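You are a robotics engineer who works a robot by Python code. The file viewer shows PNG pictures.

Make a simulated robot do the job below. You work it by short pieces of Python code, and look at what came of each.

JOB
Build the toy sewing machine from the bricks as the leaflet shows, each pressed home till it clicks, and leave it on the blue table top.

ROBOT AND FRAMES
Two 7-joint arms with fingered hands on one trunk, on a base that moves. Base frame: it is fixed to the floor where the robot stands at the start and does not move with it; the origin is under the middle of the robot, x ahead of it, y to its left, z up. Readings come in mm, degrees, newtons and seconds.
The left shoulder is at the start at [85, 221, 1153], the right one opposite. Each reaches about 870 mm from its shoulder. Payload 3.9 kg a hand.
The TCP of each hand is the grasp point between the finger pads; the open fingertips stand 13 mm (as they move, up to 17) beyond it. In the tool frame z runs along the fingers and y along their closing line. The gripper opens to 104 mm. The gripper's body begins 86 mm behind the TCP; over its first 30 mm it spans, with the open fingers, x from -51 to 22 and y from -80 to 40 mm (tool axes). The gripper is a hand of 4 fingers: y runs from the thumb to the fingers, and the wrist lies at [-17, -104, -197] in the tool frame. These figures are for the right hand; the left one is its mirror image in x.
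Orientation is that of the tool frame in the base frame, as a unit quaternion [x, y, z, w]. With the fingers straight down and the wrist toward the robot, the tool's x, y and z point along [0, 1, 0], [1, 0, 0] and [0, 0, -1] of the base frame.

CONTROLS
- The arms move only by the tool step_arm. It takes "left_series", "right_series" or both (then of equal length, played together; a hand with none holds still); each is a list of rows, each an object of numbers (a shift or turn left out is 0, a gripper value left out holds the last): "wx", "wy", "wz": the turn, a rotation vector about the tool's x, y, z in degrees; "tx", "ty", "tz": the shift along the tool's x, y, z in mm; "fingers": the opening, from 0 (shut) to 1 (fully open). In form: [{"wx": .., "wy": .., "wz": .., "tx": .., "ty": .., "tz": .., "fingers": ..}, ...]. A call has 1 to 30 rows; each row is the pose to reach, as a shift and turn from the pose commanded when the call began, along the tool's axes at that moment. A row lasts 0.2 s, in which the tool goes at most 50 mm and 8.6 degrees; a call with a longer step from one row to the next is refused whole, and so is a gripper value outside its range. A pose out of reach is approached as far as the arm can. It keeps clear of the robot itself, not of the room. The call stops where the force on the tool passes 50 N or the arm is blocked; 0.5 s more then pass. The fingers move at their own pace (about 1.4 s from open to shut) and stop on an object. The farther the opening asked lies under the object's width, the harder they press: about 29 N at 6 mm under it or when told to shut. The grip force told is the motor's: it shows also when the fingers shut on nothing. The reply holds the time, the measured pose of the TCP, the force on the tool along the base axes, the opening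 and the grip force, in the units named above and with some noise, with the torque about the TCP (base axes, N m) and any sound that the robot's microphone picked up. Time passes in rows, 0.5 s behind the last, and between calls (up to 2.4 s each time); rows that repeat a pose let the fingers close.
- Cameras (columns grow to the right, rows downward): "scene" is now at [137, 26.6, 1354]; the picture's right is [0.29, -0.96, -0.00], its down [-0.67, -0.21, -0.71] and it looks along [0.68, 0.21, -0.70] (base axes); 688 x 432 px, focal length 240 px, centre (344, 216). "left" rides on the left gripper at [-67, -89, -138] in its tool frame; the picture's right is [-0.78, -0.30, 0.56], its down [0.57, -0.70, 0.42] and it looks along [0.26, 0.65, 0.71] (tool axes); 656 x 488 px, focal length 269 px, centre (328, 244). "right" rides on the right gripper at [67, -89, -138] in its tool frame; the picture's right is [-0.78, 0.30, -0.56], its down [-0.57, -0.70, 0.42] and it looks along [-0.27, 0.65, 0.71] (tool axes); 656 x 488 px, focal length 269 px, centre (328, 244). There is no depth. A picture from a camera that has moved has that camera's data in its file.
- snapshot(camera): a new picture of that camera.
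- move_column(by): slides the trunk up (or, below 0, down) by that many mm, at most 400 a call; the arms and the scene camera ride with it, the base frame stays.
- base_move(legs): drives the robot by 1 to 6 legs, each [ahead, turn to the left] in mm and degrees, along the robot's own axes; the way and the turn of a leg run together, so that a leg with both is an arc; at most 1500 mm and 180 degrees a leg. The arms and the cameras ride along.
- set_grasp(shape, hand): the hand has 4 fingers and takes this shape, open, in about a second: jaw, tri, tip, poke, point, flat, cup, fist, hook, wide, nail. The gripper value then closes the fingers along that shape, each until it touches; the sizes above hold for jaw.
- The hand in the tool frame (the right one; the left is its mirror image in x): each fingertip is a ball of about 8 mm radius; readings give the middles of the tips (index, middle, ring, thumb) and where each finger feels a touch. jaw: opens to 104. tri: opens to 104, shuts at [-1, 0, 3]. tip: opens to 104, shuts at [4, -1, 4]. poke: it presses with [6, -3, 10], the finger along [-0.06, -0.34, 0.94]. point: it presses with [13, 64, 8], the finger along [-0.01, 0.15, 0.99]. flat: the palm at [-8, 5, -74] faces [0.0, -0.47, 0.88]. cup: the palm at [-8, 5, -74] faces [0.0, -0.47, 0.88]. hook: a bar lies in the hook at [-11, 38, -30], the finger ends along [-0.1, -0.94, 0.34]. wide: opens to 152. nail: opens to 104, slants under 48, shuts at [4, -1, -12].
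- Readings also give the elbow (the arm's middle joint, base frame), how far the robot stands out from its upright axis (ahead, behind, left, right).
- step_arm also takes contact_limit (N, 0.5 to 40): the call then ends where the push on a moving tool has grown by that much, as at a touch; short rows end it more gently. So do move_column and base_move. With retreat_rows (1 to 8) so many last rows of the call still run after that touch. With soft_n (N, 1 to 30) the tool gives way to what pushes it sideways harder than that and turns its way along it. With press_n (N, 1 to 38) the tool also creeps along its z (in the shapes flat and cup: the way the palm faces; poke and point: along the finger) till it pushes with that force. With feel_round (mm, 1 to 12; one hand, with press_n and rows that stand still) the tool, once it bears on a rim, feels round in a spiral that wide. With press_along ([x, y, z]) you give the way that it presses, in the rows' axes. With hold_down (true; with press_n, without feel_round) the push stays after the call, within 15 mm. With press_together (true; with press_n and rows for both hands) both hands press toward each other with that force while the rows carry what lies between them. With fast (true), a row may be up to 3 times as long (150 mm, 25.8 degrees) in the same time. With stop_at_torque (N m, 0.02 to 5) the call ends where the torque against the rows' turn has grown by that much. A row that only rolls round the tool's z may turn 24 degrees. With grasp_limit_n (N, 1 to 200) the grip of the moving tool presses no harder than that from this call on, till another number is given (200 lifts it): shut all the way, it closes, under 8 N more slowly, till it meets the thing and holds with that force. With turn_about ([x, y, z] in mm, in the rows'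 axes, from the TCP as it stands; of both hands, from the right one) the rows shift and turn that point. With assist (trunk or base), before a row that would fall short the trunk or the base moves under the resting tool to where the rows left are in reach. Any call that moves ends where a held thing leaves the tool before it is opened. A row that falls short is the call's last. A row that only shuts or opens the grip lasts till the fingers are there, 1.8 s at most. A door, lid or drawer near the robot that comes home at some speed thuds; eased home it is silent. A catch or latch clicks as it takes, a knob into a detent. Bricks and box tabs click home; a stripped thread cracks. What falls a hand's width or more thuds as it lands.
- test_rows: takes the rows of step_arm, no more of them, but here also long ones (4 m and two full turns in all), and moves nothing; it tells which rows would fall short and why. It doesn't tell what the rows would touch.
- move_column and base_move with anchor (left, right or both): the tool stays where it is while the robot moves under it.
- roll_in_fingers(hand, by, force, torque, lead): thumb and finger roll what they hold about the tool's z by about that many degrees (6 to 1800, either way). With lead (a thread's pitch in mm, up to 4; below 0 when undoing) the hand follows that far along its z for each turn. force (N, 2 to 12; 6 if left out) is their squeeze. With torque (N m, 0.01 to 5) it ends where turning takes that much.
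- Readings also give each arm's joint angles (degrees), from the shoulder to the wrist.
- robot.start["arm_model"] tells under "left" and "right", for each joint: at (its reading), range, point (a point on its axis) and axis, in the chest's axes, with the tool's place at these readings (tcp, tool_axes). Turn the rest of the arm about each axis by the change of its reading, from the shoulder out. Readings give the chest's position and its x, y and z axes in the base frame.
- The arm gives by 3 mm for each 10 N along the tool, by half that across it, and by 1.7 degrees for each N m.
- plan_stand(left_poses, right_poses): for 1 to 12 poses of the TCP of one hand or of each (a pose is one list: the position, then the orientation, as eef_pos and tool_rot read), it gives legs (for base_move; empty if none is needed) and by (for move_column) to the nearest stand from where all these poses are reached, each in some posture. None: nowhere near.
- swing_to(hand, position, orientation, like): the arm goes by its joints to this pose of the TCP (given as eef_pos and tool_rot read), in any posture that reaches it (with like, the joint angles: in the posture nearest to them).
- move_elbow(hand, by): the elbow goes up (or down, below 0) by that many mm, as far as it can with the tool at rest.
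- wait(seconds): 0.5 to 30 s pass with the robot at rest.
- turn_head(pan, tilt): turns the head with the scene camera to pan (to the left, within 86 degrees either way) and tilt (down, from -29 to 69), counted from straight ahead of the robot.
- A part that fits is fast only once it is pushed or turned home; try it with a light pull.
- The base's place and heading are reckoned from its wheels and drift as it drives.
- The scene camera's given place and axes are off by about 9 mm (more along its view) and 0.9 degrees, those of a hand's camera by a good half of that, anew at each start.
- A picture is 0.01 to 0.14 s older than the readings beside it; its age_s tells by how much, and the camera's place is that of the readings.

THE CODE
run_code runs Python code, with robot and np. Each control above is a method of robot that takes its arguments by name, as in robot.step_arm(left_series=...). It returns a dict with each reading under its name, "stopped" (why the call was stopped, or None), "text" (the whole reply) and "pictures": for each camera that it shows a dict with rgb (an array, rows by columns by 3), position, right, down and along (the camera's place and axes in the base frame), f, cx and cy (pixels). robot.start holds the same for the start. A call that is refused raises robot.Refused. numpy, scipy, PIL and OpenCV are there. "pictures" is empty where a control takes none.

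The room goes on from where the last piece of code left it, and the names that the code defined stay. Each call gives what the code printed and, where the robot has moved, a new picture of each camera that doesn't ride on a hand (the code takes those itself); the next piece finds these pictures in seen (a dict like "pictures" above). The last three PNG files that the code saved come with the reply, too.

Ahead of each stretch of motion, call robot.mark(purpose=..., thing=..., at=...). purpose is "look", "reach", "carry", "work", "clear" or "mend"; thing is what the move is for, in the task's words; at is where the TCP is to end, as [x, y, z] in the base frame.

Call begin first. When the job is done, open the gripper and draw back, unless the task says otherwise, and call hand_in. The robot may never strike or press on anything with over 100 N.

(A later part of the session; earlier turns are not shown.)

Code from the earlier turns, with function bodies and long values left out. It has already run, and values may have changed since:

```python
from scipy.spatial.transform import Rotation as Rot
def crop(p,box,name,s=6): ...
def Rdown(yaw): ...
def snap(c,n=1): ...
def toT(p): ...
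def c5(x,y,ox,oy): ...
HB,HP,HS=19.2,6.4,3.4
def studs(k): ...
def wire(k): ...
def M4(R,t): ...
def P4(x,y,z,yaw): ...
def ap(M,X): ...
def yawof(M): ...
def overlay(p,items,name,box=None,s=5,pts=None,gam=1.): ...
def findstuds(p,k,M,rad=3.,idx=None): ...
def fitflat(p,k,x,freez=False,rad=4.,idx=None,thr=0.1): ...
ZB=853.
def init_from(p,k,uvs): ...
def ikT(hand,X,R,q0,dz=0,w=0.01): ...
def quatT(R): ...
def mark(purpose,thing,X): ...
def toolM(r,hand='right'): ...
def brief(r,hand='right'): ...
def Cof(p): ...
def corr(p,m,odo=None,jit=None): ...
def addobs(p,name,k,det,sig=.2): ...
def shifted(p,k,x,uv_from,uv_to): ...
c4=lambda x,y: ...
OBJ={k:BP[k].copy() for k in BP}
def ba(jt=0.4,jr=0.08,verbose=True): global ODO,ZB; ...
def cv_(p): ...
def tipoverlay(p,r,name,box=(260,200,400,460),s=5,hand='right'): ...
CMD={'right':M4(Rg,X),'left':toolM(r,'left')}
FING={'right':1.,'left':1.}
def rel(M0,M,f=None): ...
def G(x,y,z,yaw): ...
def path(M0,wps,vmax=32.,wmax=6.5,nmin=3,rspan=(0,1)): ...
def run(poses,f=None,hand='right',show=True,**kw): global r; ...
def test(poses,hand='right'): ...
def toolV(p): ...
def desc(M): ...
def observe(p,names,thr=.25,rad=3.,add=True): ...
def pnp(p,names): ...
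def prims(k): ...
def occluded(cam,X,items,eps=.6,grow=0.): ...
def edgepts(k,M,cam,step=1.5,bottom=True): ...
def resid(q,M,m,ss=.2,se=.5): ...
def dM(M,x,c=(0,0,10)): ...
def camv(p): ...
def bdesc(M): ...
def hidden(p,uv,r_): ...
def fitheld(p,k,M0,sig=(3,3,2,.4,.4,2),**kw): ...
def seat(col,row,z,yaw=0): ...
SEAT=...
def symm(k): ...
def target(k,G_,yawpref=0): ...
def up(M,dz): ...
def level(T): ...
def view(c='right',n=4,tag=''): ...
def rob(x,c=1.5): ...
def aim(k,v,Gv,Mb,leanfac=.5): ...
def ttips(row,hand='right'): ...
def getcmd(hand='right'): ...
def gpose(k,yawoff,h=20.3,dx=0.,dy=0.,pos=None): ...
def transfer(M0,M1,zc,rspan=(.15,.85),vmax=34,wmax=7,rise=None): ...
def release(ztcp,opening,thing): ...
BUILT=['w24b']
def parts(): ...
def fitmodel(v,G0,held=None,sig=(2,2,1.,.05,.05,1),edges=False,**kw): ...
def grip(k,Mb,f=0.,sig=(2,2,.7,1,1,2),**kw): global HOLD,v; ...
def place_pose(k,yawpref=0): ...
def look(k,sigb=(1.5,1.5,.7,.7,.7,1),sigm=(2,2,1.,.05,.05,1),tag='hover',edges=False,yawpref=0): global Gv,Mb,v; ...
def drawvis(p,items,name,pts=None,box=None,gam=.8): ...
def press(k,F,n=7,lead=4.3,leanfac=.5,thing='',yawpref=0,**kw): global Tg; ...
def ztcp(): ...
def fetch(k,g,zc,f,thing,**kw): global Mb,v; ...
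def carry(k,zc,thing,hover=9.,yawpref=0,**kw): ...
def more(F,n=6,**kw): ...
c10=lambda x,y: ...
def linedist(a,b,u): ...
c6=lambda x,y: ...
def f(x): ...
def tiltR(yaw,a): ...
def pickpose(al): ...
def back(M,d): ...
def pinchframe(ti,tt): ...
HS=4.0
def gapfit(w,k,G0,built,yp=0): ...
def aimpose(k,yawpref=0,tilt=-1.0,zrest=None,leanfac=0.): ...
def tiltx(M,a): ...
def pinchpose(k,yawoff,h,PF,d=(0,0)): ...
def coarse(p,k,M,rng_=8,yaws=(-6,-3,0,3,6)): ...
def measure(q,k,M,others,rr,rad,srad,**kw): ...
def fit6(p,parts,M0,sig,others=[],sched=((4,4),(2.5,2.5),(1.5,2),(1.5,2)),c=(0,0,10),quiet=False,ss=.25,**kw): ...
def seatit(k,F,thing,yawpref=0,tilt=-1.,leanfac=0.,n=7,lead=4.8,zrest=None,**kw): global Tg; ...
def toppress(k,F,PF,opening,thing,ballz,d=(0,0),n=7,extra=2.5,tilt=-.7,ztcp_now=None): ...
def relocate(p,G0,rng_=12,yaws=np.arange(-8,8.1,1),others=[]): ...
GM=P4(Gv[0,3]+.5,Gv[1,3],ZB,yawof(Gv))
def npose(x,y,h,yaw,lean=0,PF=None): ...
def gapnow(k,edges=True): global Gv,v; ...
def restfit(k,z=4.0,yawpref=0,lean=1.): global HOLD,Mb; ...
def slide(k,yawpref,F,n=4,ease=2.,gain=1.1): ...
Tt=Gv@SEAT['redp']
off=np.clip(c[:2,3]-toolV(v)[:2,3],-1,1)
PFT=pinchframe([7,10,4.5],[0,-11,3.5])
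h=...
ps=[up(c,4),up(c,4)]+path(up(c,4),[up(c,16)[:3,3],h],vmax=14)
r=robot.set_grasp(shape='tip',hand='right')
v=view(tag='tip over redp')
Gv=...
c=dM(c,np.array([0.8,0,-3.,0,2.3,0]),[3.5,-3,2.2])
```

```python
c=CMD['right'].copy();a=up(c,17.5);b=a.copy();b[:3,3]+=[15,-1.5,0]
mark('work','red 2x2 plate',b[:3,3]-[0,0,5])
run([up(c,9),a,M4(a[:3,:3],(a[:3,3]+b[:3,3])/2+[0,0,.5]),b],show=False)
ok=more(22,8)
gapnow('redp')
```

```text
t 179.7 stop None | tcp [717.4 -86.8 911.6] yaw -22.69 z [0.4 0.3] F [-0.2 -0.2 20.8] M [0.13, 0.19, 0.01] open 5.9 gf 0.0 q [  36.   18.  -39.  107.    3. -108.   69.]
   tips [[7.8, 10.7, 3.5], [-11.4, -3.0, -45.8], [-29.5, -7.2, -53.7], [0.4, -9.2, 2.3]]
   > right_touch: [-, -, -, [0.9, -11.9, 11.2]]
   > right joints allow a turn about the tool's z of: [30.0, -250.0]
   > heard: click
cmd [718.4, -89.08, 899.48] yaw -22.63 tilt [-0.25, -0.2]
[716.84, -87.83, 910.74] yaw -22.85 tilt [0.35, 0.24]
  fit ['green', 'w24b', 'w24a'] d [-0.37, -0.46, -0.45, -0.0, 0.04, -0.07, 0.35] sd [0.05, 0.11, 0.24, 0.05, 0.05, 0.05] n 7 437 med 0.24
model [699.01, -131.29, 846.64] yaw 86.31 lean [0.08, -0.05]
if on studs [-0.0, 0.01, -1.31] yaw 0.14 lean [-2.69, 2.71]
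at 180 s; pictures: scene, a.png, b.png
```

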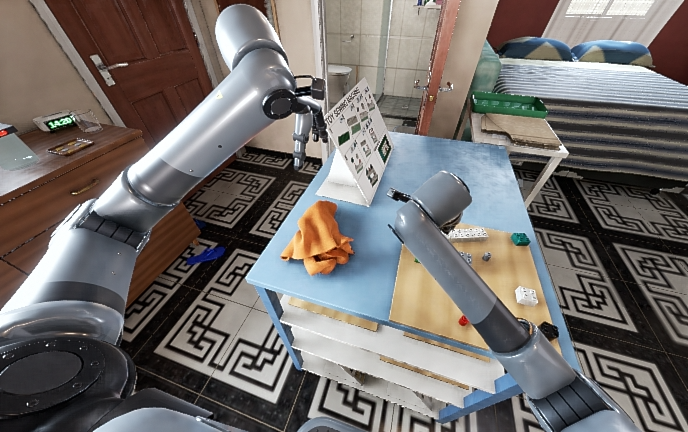

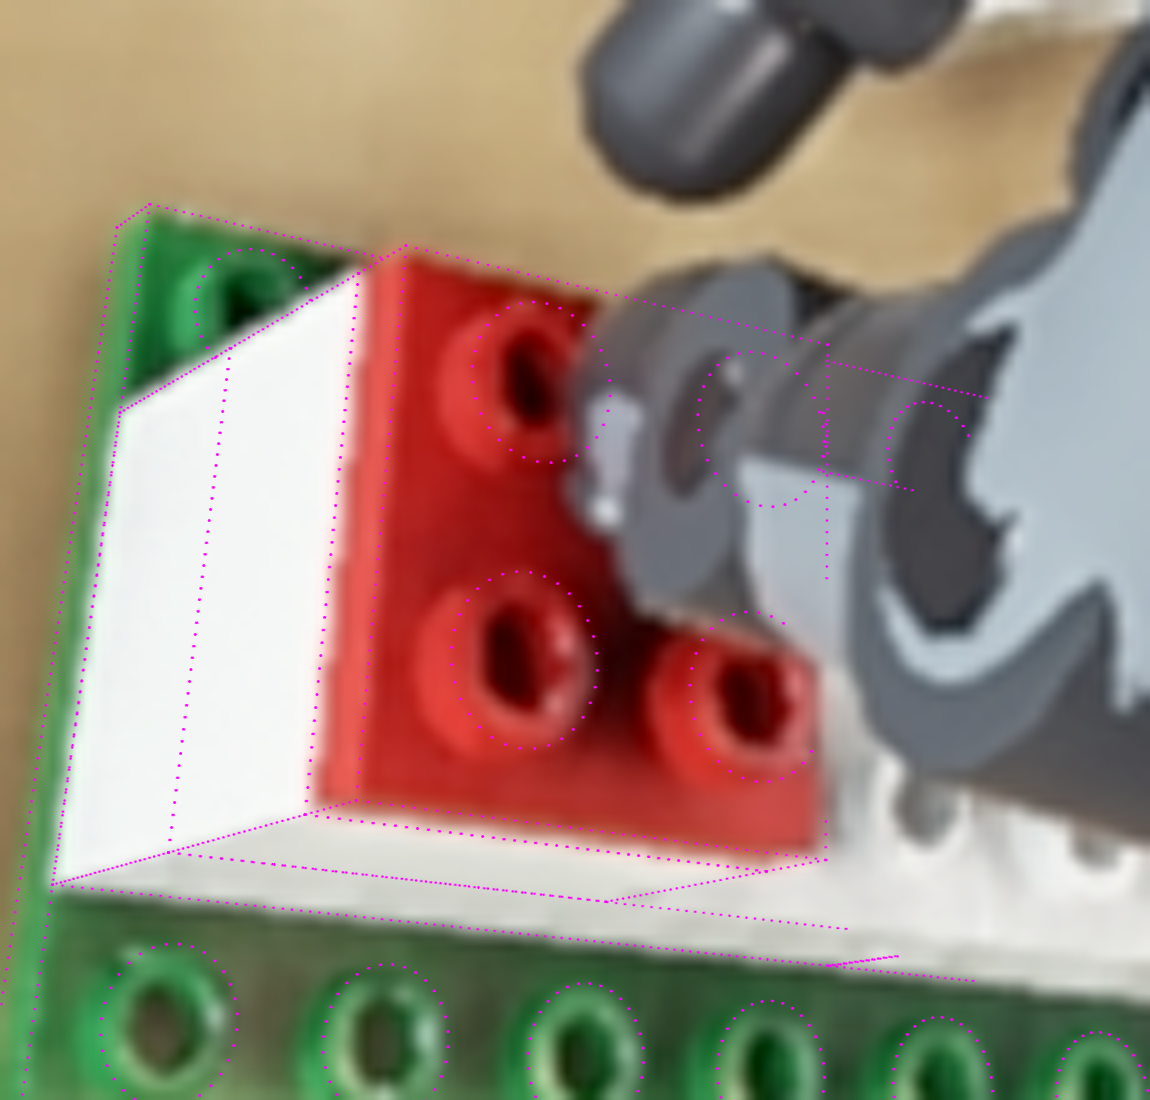

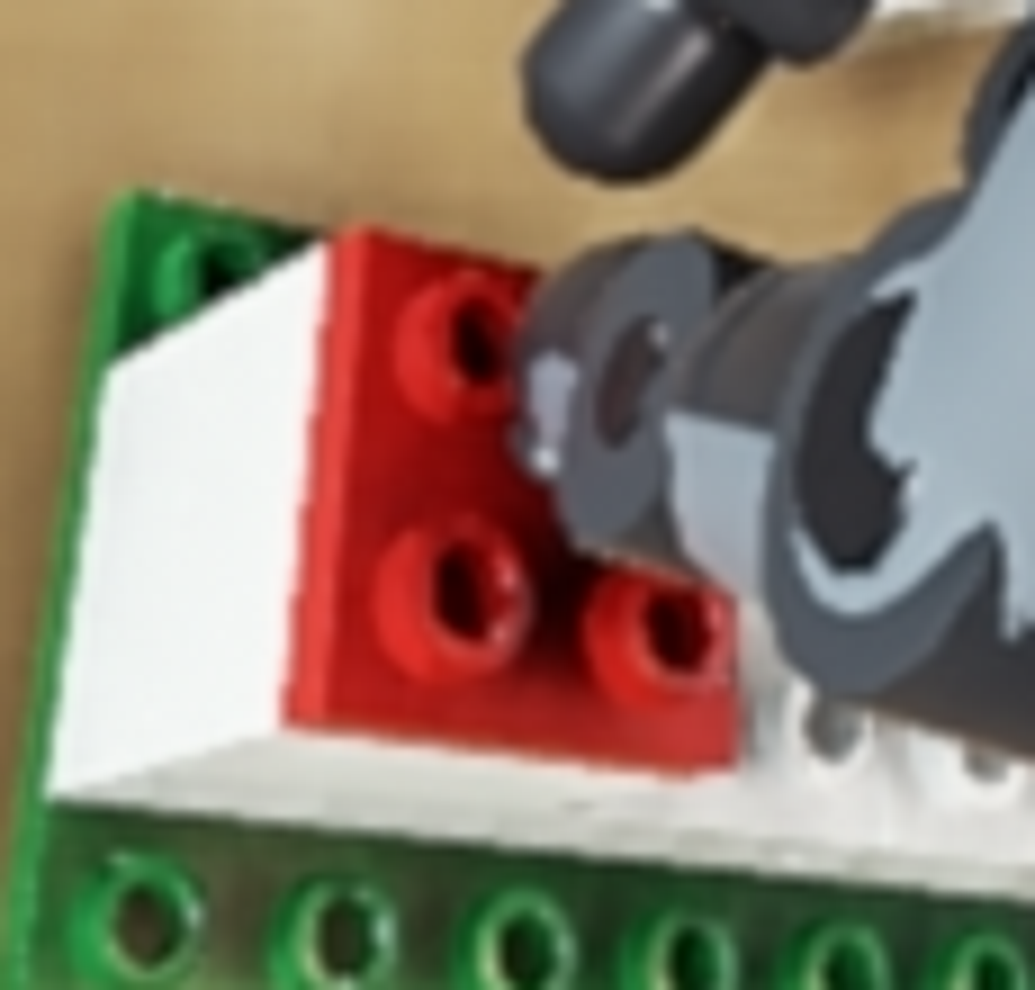

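```python
BUILT.append('redp');GM=P4(699.6,-131.2,ZB,86.3)
PF16=pinchframe([7.7,13.5,4.0],[0.2,-13.8,2.6])
c=CMD['right'].copy()
test([G(700,-120,930,-4),G(703,-83,965,-4),G(703,-83,990,-4)])
b=OBJ['needle'];g=G(b[0],b[1],ZB+15.3,8)@np.linalg.inv(PF16);print(desc(g))
hv=up(g,0)
ps=[up(c,9),up(c,19)]+path(up(c,19),[c[:3,3]+[2,-14,27],np.r_[g[0,3]-4,g[1,3]+30,915],np.r_[g[:2,3],893],g],vmax=24,wmax=5)
t=test(ps);print([p[:3,3].round().astype(int).tolist() for p in ps])
def roundfit(k,M0,sig=(2,2,.3,.1,.1,.01),others=[],rad=4):
    return fitheld(v,k,M0,sig=sig,sched=((rad,rad),(2.5,2.5),(1.5,2),(1.5,2)),others=others,c=(0,0,0),ss=.5)
if 'every row' in t:
    mark('reach','grey needle brick',g[:3,3]);run(ps,[0.05]*2+[0.29]*(len(ps)-2))
    v=view(tag='at needle');print(desc(toolV(v)),'|',desc(CMD['right']))
    Mb,p1=roundfit('needle',P4(*b));print(bdesc(Mb))
    print('needle in pinch frame',ap(np.linalg.inv(toolV(v)@PF16),ap(Mb,[0,0,15.3])))
    drawvis(v,[('needle',Mb)],'a.png',p1,box=(280,245,380,355))
```

```text
every row is in reach
right fingertips at the last pose, as now bent (base frame): [[704.0, 137.0, 986.0], [696.0, 116.0, 1036.0], [696.0, 97.0, 1044.0], [688.0, 125.0, 988.0]]
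[734.35, -243.34, 865.87] yaw -7.38 tilt [2.8, 0.39]
every row is in reach
right fingertips at the last pose, as now bent (base frame): [[782.0, -7.0, 862.0], [770.0, -29.0, 911.0], [769.0, -49.0, 919.0], [765.0, -18.0, 863.0]]
[[718, -89, 908], [718, -89, 918], [719, -95, 923], [721, -105, 926], [722, -120, 926], [724, -139, 925], [726, -161, 923], [727, -184, 920], [729, -205, 917], [732, -225, 911], [734, -241, 899], [734, -243, 886], [734, -243, 874], [734, -243, 866]]
t 183.0 stop None | tcp [ 735.8 -243.6  865. ] yaw -7.14 z [2.7 0.2] F [-0.3 -0.5 -0.5] M [0.02, -0.02, 0.03] open 30.6 gf 0.1 q [ 18.  36. -23. 114.  15. -82.  44.]
   tips [[8.3, 22.2, 4.0], [-11.4, -3.0, -45.8], [-29.5, -7.2, -53.7], [0.1, -23.7, 3.3]]
   > right joints allow a turn about the tool's z of: [60.0, -220.0]
[735.89, -243.45, 865.0] yaw -7.23 tilt [2.79, 0.12] | [734.35, -243.34, 865.87] yaw -7.38 tilt [2.8, 0.39]
  fit ['needle'] d [1.36, -0.96, -0.1, -0.01, 0.0, 0.0, 0.43] sd [0.2, 0.19, 0.29, 0.1, 0.1, 0.01] n 1 61 med 0.25
[736.23, -240.33, 847.22] yaw -0.00 lean [0.0, 0.01]
needle in pinch frame [-0.8 -0.3 -0.8]
at 183 s; pictures: scene, a.png
```

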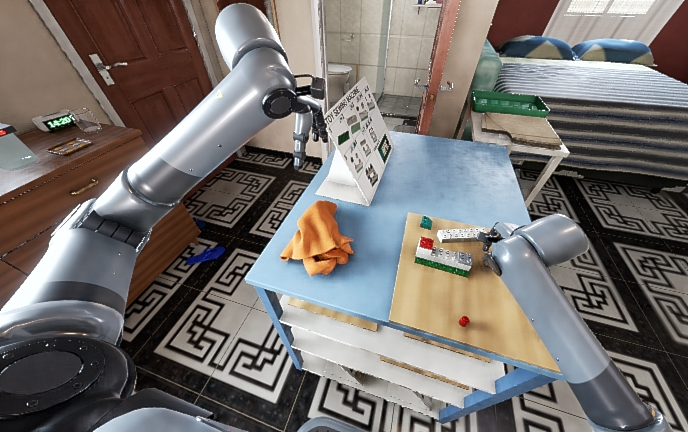

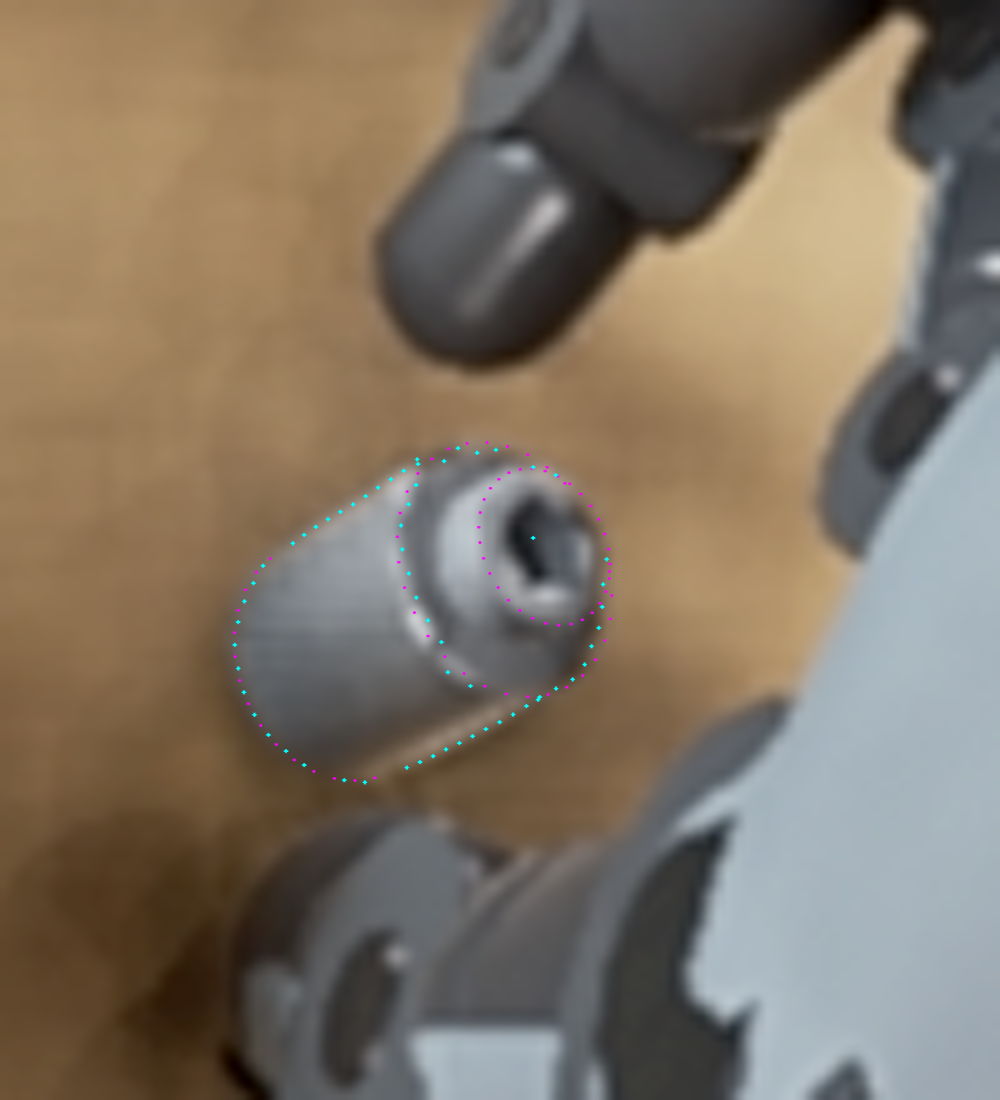

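```python
import inspect
v=view(tag='needle straddle')
print(desc(toolV(v)), desc(CMD['right']))
print(np.round(PF16,3)); print(bdesc(Mb))
from PIL import Image
Image.fromarray(v['rgb'].astype(np.uint8)).resize((1312,976),Image.LANCZOS).save('a.png')
print(r['text'])
```

```text
[735.89, -243.45, 865.0] yaw -7.23 tilt [2.79, 0.12] [734.35, -243.34, 865.87] yaw -7.38 tilt [2.8, 0.39]
[[ 1.   0.3 -0.   4. ]
 [-0.3  1.  -0.  -0.1]
 [ 0.   0.   1.   3.3]
 [ 0.   0.   0.   1. ]]
[736.23, -240.33, 847.22] yaw -0.00 lean [0.0, 0.01]
t: 183.0
left_eef_pos: [611.1, 405.4, 1103.3]
left_tool_rot: [0.59, 0.807, -0.001, -0.001]
left_wrist_force: [0.1, 0.4, 0.3]
left_moment: [0.01, -0.02, -0.01]
left_opening: 103.7
left_gripper_force: 0.1
left_shape: jaw
left_fingertips: [[-12.8, 58.9, 2.5], [10.4, 59.6, 4.4], [34.9, 59.8, 0.6], [-0.3, -59.6, 0.9]]
left_joint angles: [46.9, 59.7, -17.3, 122.5, 58.0, -101.9, 49.4]
left_elbow: [263.0, 519.7, 1084.6]
right_eef_pos: [774.9, -16.5, 865.0]
right_tool_rot: [0.643, 0.766, 0.021, 0.011]
right_wrist_force: [-0.1, -0.6, -0.5]
right_moment: [0.02, -0.01, 0.03]
right_opening: 30.6
right_gripper_force: 0.1
right_shape: tip
right_fingertips: [[8.3, 22.2, 4.0], [-11.4, -3.0, -45.8], [-29.5, -7.2, -53.7], [0.1, -23.7, 3.3]]
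right_joint angles: [18.0, 35.7, -22.7, 114.1, 15.3, -82.5, 44.1]
right_elbow: [434.5, -280.4, 927.5]
right joints allow a turn about the tool's z of: [60.0, -220.0]
trunk travel left (down, up): [-599.0, 341.0]
robot x, y, heading: [141.0, 20.7, 17.2]
stands out: [641.0, 235.0, 519.0, 453.0]
chest position: [140.3, 22.5, 1147.1]
chest axes: [[0.9536, 0.301, -0.0002], [-0.301, 0.9536, -0.0002], [0.0002, 0.0002, 1.0]]
head pan, tilt: [17.1, 44.6]
at 183 s; pictures: a.png
```

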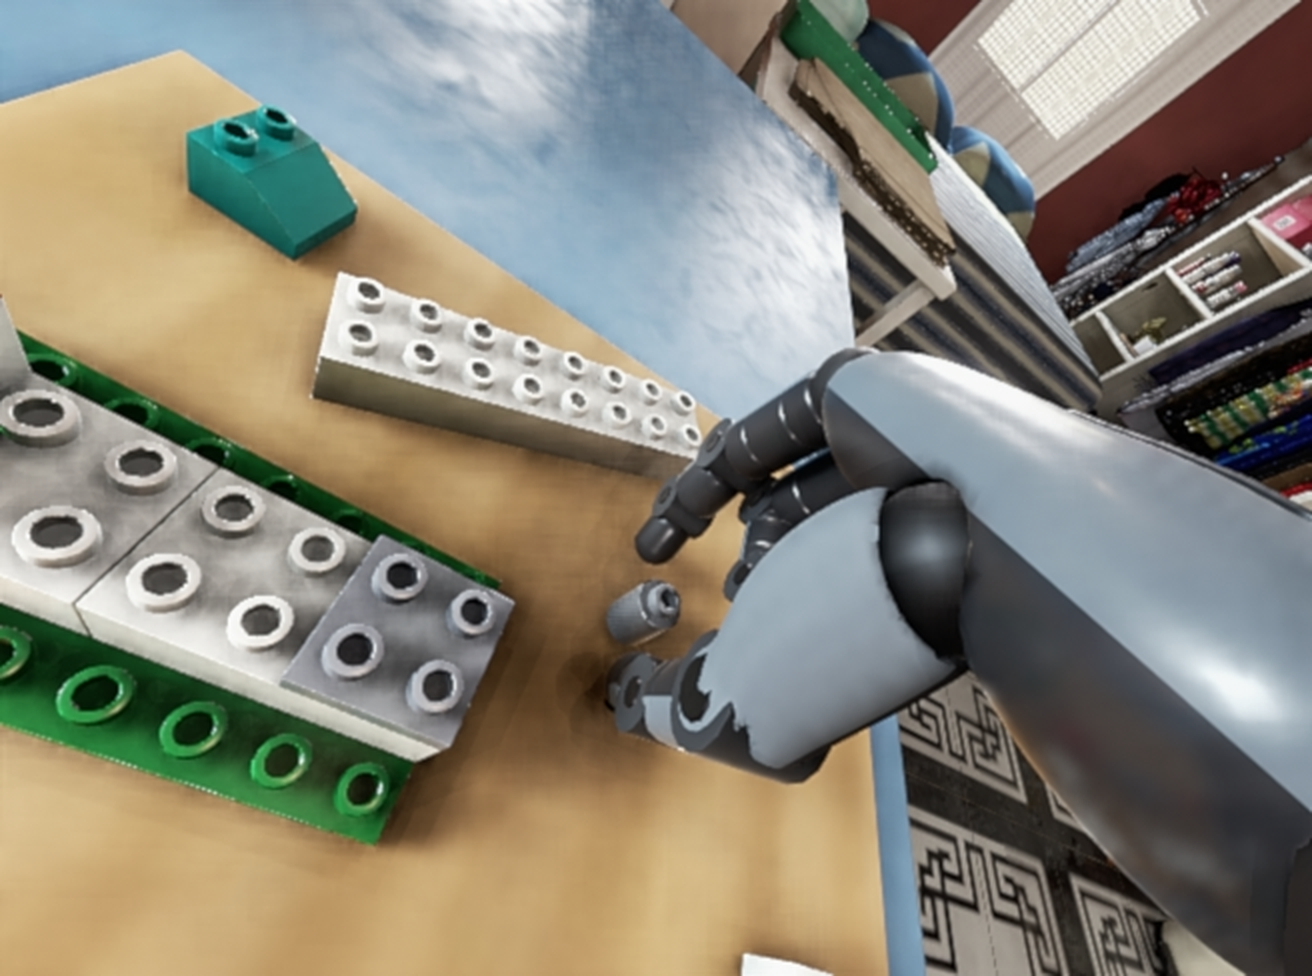

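```python
Mb,p1=roundfit('needle',Mb);print(bdesc(Mb))
PFw=toolV(v)@PF16
off=ap(np.linalg.inv(PFw),Mb[:3,3]+[0,0,15.3]);print(off,np.round(PFw,3))
drawvis(v,[('needle',Mb)],'a.png',p1,box=(285,250,365,360))
```

```text
fit ['needle'] d [0.05, -0.05, -0.14, -0.01, 0.0, -0.0, 0.42] sd [0.2, 0.19, 0.29, 0.1, 0.1, 0.01] n 1 61 med 0.21
[736.28, -240.39, 847.08] yaw -0.00 lean [0.01, 0.02]
[-0.9 -0.2 -0.6] [[  -0.1    1.    -0.   736.4]
 [   1.     0.1   -0.  -239.5]
 [  -0.    -0.    -1.   861.7]
 [   0.     0.     0.     1. ]]
at 183 s; pictures: a.png
```

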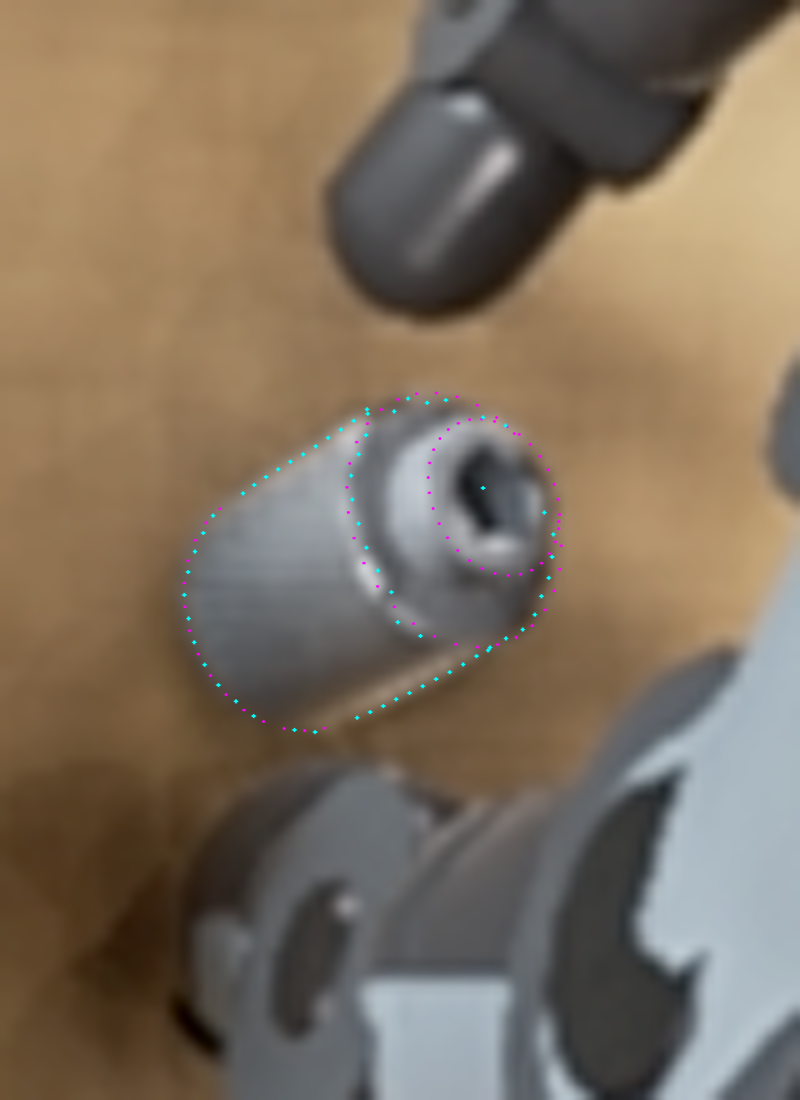

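```python
d=PFw[:3,:3]@np.r_[off[0],0,0]
g=CMD['right'].copy();g[:3,3]+=d
mark('reach','grey needle brick',g[:3,3])
run([g,g],[0.29,0.],grasp_limit_n=16)
v=view(tag='grip needle')
M,p1=fitheld(v,'needle',Mb,sig=(2,2,.4,3,3,.01),sched=((4,4),(2.5,2.5),(1.5,2),(1.5,2)),c=(0,0,10),ss=.5);print(bdesc(M))
HOLD=np.linalg.inv(toolV(v))@M;print('in tool',bdesc(HOLD))
print(ap(np.linalg.inv(toolV(v)@PF16),ap(M,[0,0,15])))
drawvis(v,[('needle',M)],'a.png',p1,box=(285,250,365,360))
```

```text
t 184.6 stop None | tcp [ 735.9 -244.8  865.6] yaw -7.14 z [2.8 0.3] F [-0.3  0.4  0.2] M [0.0, -0.02, 0.0] open 10.5 gf 16.3 q [ 18.  36. -23. 114.  15. -83.  44.]
   tips [[6.0, 9.6, 4.2], [-11.1, -2.9, -49.3], [-30.8, -7.3, -58.8], [-2.7, -14.9, 2.1]]
   > right_touch: [[4.9, 3.8, 4.2], -, -, [-0.2, -10.0, 1.7]]
   > right joints allow a turn about the tool's z of: [60.0, -220.0]
  fit ['needle'] d [-2.0, -1.89, -0.19, -1.21, 0.95, 0.0, 0.27] sd [0.27, 0.24, 0.38, 0.86, 1.07, 0.01] n 1 42 med 0.22
[734.11, -242.49, 846.89] yaw -0.01 lean [0.96, 1.23]
in tool [1.59, -2.28, 18.45] yaw 82.69 lean [1.89, 3.55]
[-1.5 -1.6  0.3]
at 185 s; pictures: scene, a.png
```

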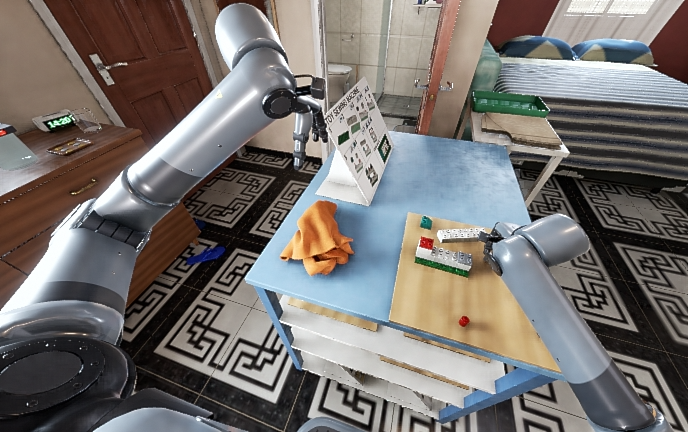

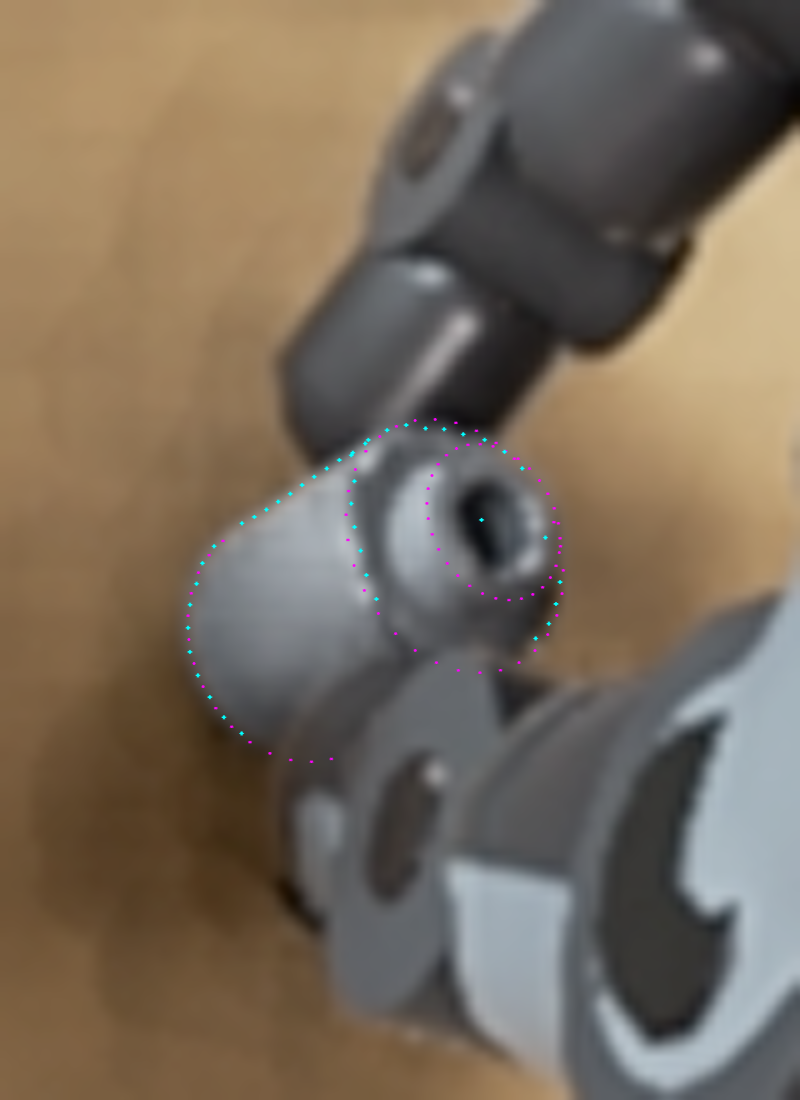

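```python
def symm(k): return [0,180] if k in('w24a','w24b','w28') else [0] if k=='slope' else list(np.arange(0,360,.5)) if k in('needle','spool') else [0,90,180,270]
M,p1=fitheld(v,'needle',P4(734.2,-242.4,847.1,0),sig=(2,2,.2,.3,.3,.01),sched=((2.5,2.5),(1.5,2),(1.5,2)),c=(0,0,10),ss=.5);print(bdesc(M))
HOLD=np.linalg.inv(toolV(v))@M;print('in tool',bdesc(HOLD))
def carry2(k,zc,thing,hover=9.,yawpref=0,**kw):
    Tg=target(k,GM,yawpref)@np.linalg.inv(HOLD)@np.linalg.inv(toolV(v))@v['cmd'];hv=up(Tg,hover);print('hover',desc(hv))
    ps=transfer(CMD['right'],hv,zc,**kw);t=robot.test_rows(right_series=[rel(CMD['right'],M) for M in ps])['text'];print(len(ps),t.split('\n')[0],[p[:3,3].round().astype(int).tolist() for p in ps])
    if 'every row' not in t: return
    mark('carry',thing,Tg[:3,3]);run(ps)
carry2('needle',918,'grey needle brick',hover=8.,yawpref=-7.1,vmax=24)
look('needle',sigb=(1,1,.4,1.5,1.5,.01),yawpref=-7.1)
```

```text
fit ['needle'] d [-0.03, 0.18, -0.06, -0.09, 0.04, -0.0, 0.27] sd [0.19, 0.16, 0.2, 0.29, 0.29, 0.01] n 1 42 med 0.28
[734.16, -242.23, 847.04] yaw -0.00 lean [0.04, 0.09]
in tool [1.85, -2.26, 18.3] yaw 82.67 lean [0.65, 2.8]
hover [705.31, -173.62, 906.15] yaw -7.08 tilt [2.84, 0.5]
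7 every row is in reach [[734, -244, 877], [734, -244, 894], [730, -235, 913], [722, -213, 918], [713, -191, 918], [705, -174, 914], [705, -174, 906]]
t 186.6 stop None | tcp [ 706.7 -173.   905.8] yaw -7.21 z [2.7 0.4] F [-0.4  0.2 -0.3] M [-0.01, 0.01, -0.01] open 9.9 gf 16.4 q [ 23.  32. -29. 121.  12. -94.  51.]
   tips [[8.3, 9.5, 3.8], [-10.6, -1.8, -57.1], [-30.6, -5.0, -64.3], [-1.1, -14.9, 1.5]]
   > right_touch: [[5.6, 5.2, 3.5], -, -, [1.2, -9.8, 1.4]]
   > right joints allow a turn about the tool's z of: [60.0, -240.0]
[705.42, -173.02, 905.4] yaw -7.23 tilt [2.71, 0.17] | [705.31, -173.62, 906.15] yaw -7.08 tilt [2.84, 0.5]
  fit ['needle'] d [0.26, 0.63, -0.19, -0.5, 0.72, -0.0, 0.37] sd [0.27, 0.23, 0.37, 0.79, 0.81, 0.01] n 1 41 med 0.31
  fit ['green', 'w24b', 'w24a'] d [-1.26, 1.94, 0.26, -0.0, 0.01, 0.61, 0.3] sd [0.06, 0.04, 0.15, 0.05, 0.05, 0.06] n 21 0 med 0.38
model [698.34, -129.26, 847.58] yaw 86.91 lean [0.01, 0.0]
brick in seat frame [0.22, -0.69, 7.26] yaw -0.31 lean [0.87, 0.61]
at 187 s; pictures: scene, a.png
```

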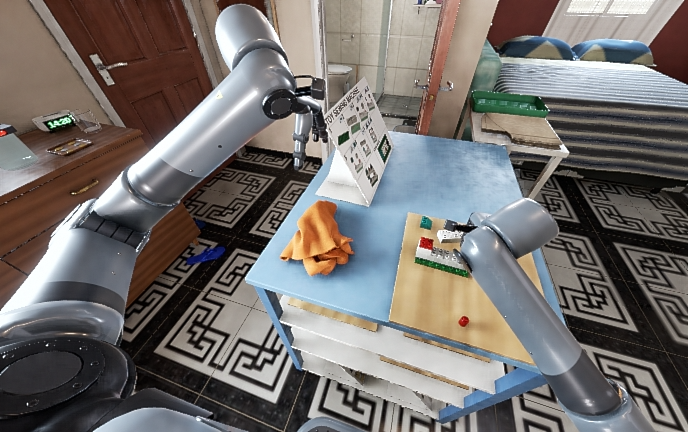

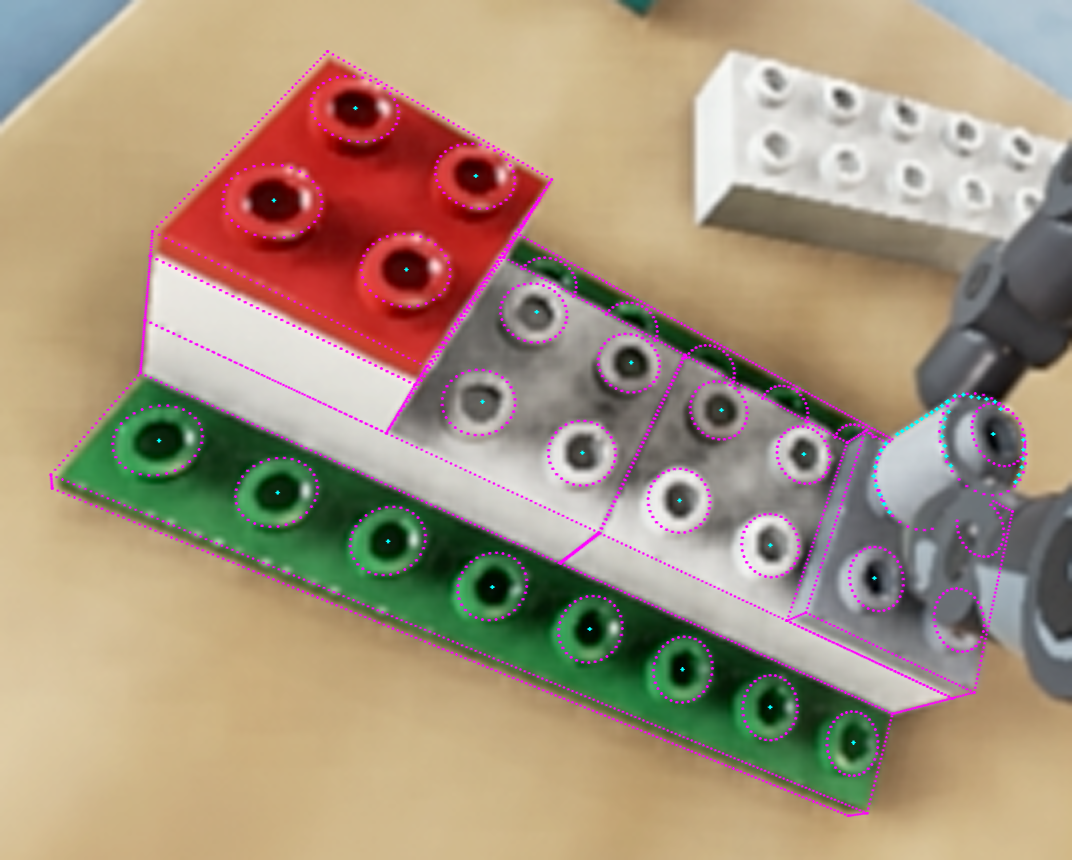

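```python
ok=seatit('needle',10,'grey needle brick',yawpref=-7.2,tilt=-0.4,n=6);print(ok)
v=view(tag='needle pressed');print(desc(toolV(v)))
Gv,p2=fitmodel(v,Gv,('needle',Gv@SEAT['needle']),(1,1,.7,.05,.05,.5),False);print(bdesc(Gv))
Tt=target('needle',Gv,-7.2)
Mb,p1=fitheld(v,'needle',up(Tt,1.),sig=(1,1,3,1.5,1.5,.01),sched=((3,3),(2.5,2.5),(1.5,2),(1.5,2)),c=(0,0,0),ss=.5);print(bdesc(np.linalg.inv(Tt)@Mb))
drawvis(v,[('needle',Tt)],'a.png',p1,box=(270,250,370,370))
```

```text
aim [705.2, -172.94, 898.88] yaw -7.28 tilt [2.45, 0.49]
t 188.6 stop None | tcp [ 705.1 -171.8  899.2] yaw -7.06 z [3.2 0.5] F [-0.8  1.3 10.7] M [0.03, 0.06, -0.01] open 9.8 gf 16.0 q [ 22.  32. -30. 121.  11. -93.  51.]
   tips [[8.3, 9.5, 3.8], [-11.1, -1.2, -57.6], [-29.9, -3.8, -65.1], [-0.4, -15.0, 2.4]]
   > right_touch: [[6.5, 4.6, 4.0], -, -, [2.6, -10.5, 2.4]]
   > right joints allow a turn about the tool's z of: [40.0, -240.0]
cmd [705.78, -172.83, 894.03] yaw -7.29 tilt [2.48, 0.51]
False
[704.8, -171.96, 900.16] yaw -7.22 tilt [3.24, 0.36]
  fit ['green', 'w24b', 'w24a'] d [-0.68, -0.98, 0.25, 0.01, 0.01, -0.09, 0.3] sd [0.07, 0.04, 0.15, 0.05, 0.05, 0.06] n 20 0 med 0.49
[697.65, -130.24, 847.83] yaw 86.82 lean [0.02, -0.01]
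  fit ['needle'] d [1.64, 0.77, -0.12, -1.95, -0.63, 0.0, 0.28] sd [0.62, 0.51, 1.02, 0.94, 1.14, 0.01] n 0 34 med 0.42
[1.64, 0.76, 0.88] yaw 0.01 lean [-0.62, 1.95]
at 189 s; pictures: scene, a.png
```

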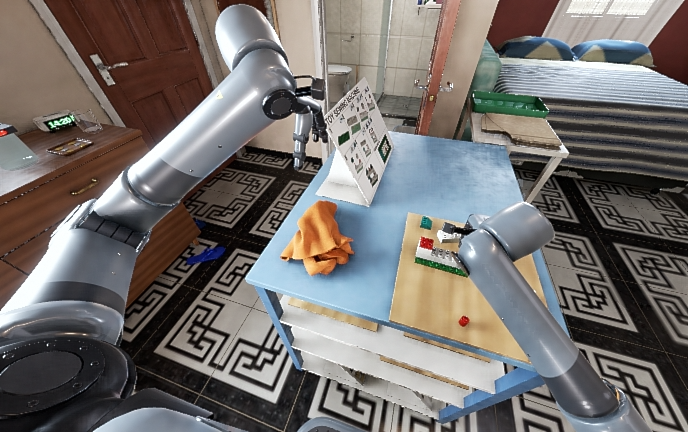

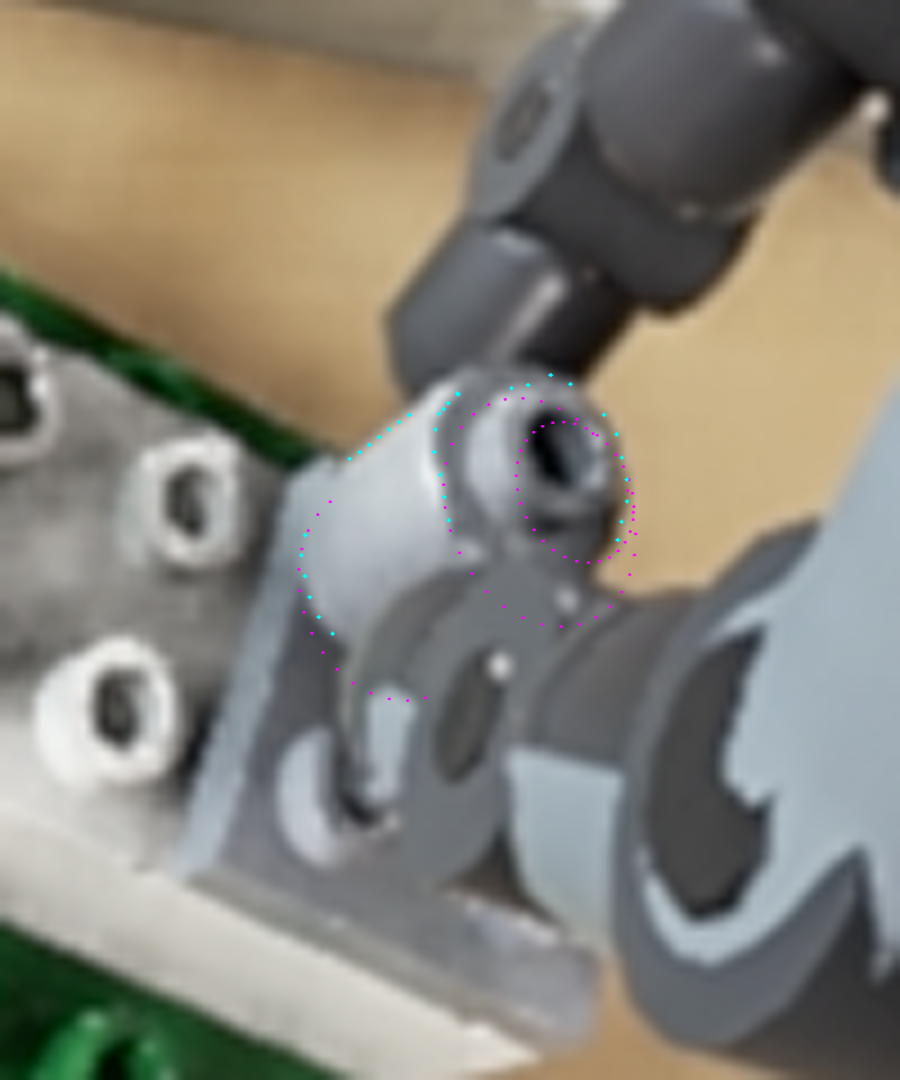

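```python
for z in (1,2,3,4):
    M0=toolV(v)@HOLD
    d=M0[:3,3]-cv_(v)['position'];M0[:3,3]+=d*(Tt[2,3]+z-M0[2,3])/d[2]
    M_,p1=fitheld(v,'needle',M0,sig=(2,2,.05,3,3,.01),sched=((3,3),(2.5,2.5),(1.5,2),(1.5,2)),c=(0,0,0),ss=.5)
    print(z,'off',np.round(M_[:3,3]-Tt[:3,3],2),bdesc(M_),'moved in hand',np.round((np.linalg.inv(toolV(v))@M_)[:3,3]-HOLD[:3,3],2))
M_,p1=fitheld(v,'needle',toolV(v)@HOLD,sig=(1,1,2,3,3,.01),sched=((3,3),(2.5,2.5),(1.5,2),(1.5,2)),c=(0,0,15),ss=.5)
print('free',np.round(M_[:3,3]-Tt[:3,3],2),bdesc(M_))
drawvis(v,[('needle',M_)]+[(a,Gv@m) for a,m in parts()],'a.png',p1,box=(240,250,370,390))
crop(v,(270,250,370,370),'b.png',9)
```

```text
  fit ['needle'] d [0.71, 0.26, -0.0, -4.0, 1.05, 0.0, 0.31] sd [0.32, 0.33, 0.05, 1.03, 1.14, 0.01] n 1 38 med 0.34
1 off [1.6 0.7 1. ] [705.06, -169.96, 880.82] yaw 0.12 lean [0.66, 3.94] moved in hand [-0.1  1.2  1. ]
  fit ['needle'] d [0.68, 0.23, -0.0, -3.98, 0.81, 0.0, 0.33] sd [0.33, 0.33, 0.05, 1.05, 1.16, 0.01] n 1 38 med 0.36
2 off [1.1 1.1 2. ] [704.49, -169.48, 881.82] yaw 0.13 lean [0.42, 3.91] moved in hand [0.3 0.6 0. ]
  fit ['needle'] d [0.47, 0.45, -0.0, -3.47, 0.99, 0.0, 0.33] sd [0.35, 0.33, 0.05, 1.05, 1.2, 0.01] n 1 39 med 0.4
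3 off [0.3 1.9 3. ] [703.75, -168.76, 882.82] yaw 0.13 lean [0.59, 3.4] moved in hand [ 1.  -0.1 -1. ]
  fit ['needle'] d [0.34, 0.75, -0.0, -2.65, 0.94, 0.0, 0.32] sd [0.37, 0.34, 0.05, 1.06, 1.27, 0.01] n 1 42 med 0.56
4 off [-0.3  2.7  4. ] [703.08, -167.94, 883.81] yaw 0.13 lean [0.55, 2.58] moved in hand [ 1.7 -0.8 -2. ]
  fit ['needle'] d [1.33, 0.88, -0.78, -3.77, 0.77, 0.0, 0.33] sd [0.56, 0.46, 0.87, 1.08, 1.18, 0.01] n 1 38 med 0.32
free [1.5 0.8 1.2] [704.96, -169.83, 881.04] yaw 0.13 lean [0.38, 3.7]
at 189 s; pictures: a.png, b.png
```

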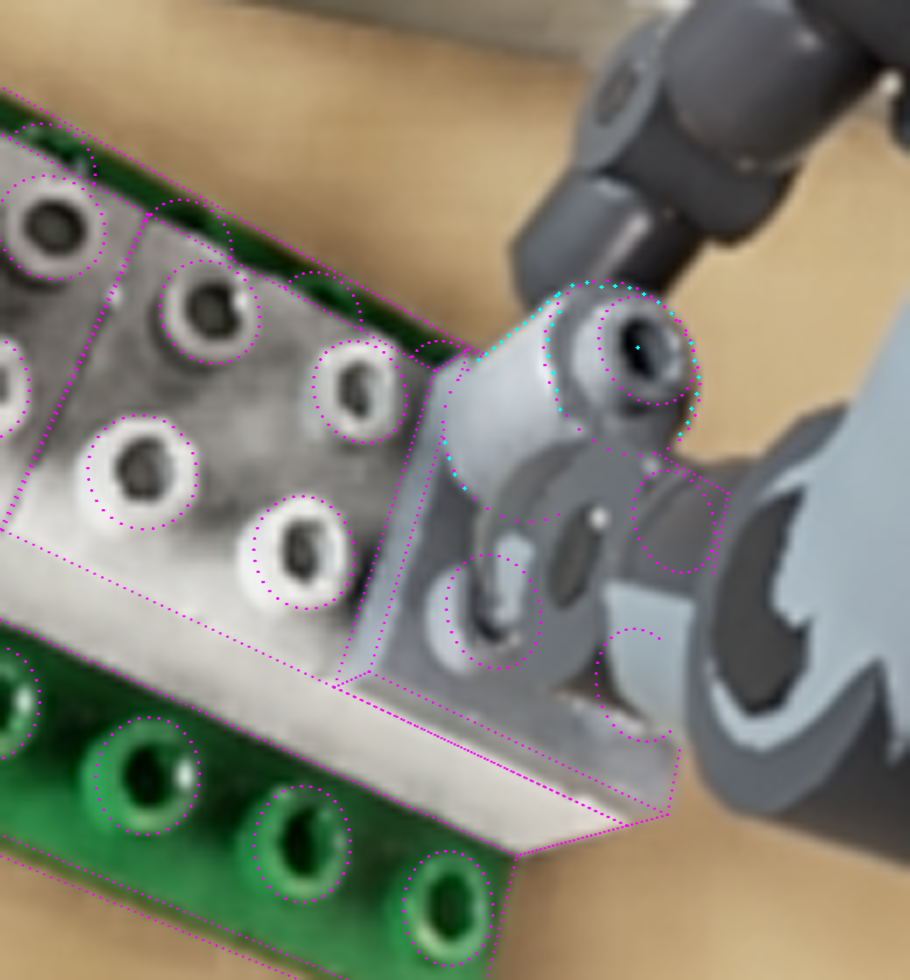

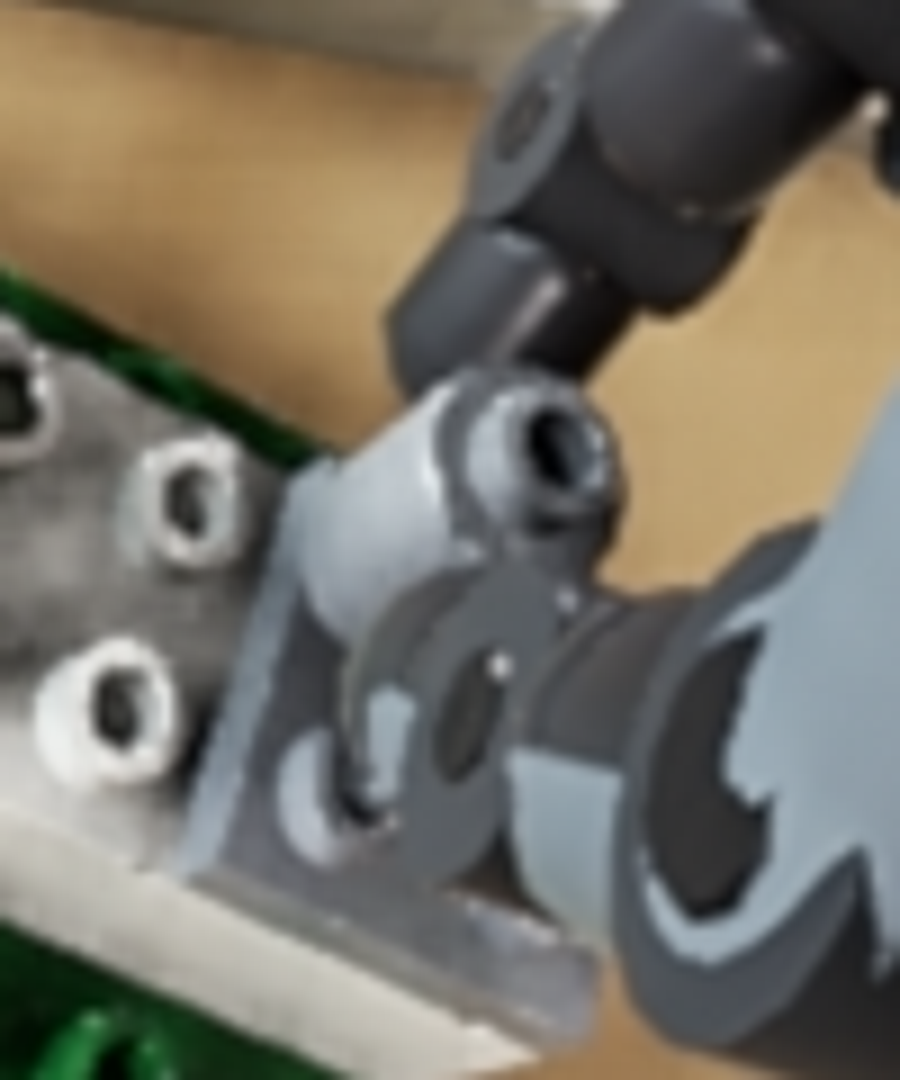

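```python
c=CMD['right'].copy();g=c.copy();g[:3,3]=[705.2,-174.2,904.2]
mark('mend','grey needle brick',g[:3,3])
m1=c.copy();m1[2,3]=902.5
run([m1,g],show=True)
GM=P4(Gv[0,3],Gv[1,3],ZB,yawof(Gv))
look('needle',sigb=(1,1,.5,3,3,.01),yawpref=-7.2)
print('moved in hand',np.round((np.linalg.inv(toolV(v))@Mb)[:3,3]-HOLD[:3,3],2), 'world off',np.round(Mb[:3,3]-target('needle',Gv,-7.2)[:3,3],2),bdesc(Mb))
drawvis(v,[('needle',Mb)]+[(a,Gv@m) for a,m in parts()],'a.png',box=(240,250,370,390))
```

```text
t 189.4 stop None | tcp [ 705.  -173.1  904.4] yaw -7.14 z [2.7 0.4] F [0.  0.4 0.3] M [-0.01, 0.01, -0.03] open 9.6 gf 16.0 q [ 23.  32. -29. 121.  11. -94.  51.]
   tips [[8.3, 9.5, 3.8], [-11.1, -1.2, -57.6], [-29.9, -3.8, -65.1], [-0.4, -15.0, 2.4]]
   > right_touch: [[5.9, 5.0, 4.2], -, -, [2.3, -9.7, 3.5]]
   > right joints allow a turn about the tool's z of: [50.0, -240.0]
[704.99, -174.92, 902.56] yaw -7.24 tilt [2.85, 0.29] | [705.2, -174.2, 904.2] yaw -7.29 tilt [2.48, 0.51]
  fit ['needle'] d [0.53, 1.31, -0.35, -0.37, 2.55, 0.0, 0.39] sd [0.31, 0.26, 0.45, 0.92, 0.95, 0.01] n 1 41 med 0.31
  fit ['green', 'w24b', 'w24a'] d [0.88, -0.93, -1.35, 0.02, 0.01, 0.06, 0.3] sd [0.07, 0.04, 0.15, 0.05, 0.05, 0.06] n 21 0 med 0.46
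model [698.53, -131.16, 845.97] yaw 86.88 lean [0.01, -0.02]
brick in seat frame [-0.37, 0.09, 5.89] yaw -0.28 lean [2.54, 0.37]
moved in hand [ 1.2 -0.1  0.3] world off [-0.4  0.1  5.9] [703.98, -171.46, 883.85] yaw 0.10 lean [2.55, 0.37]
at 189 s; pictures: scene, a.png
```

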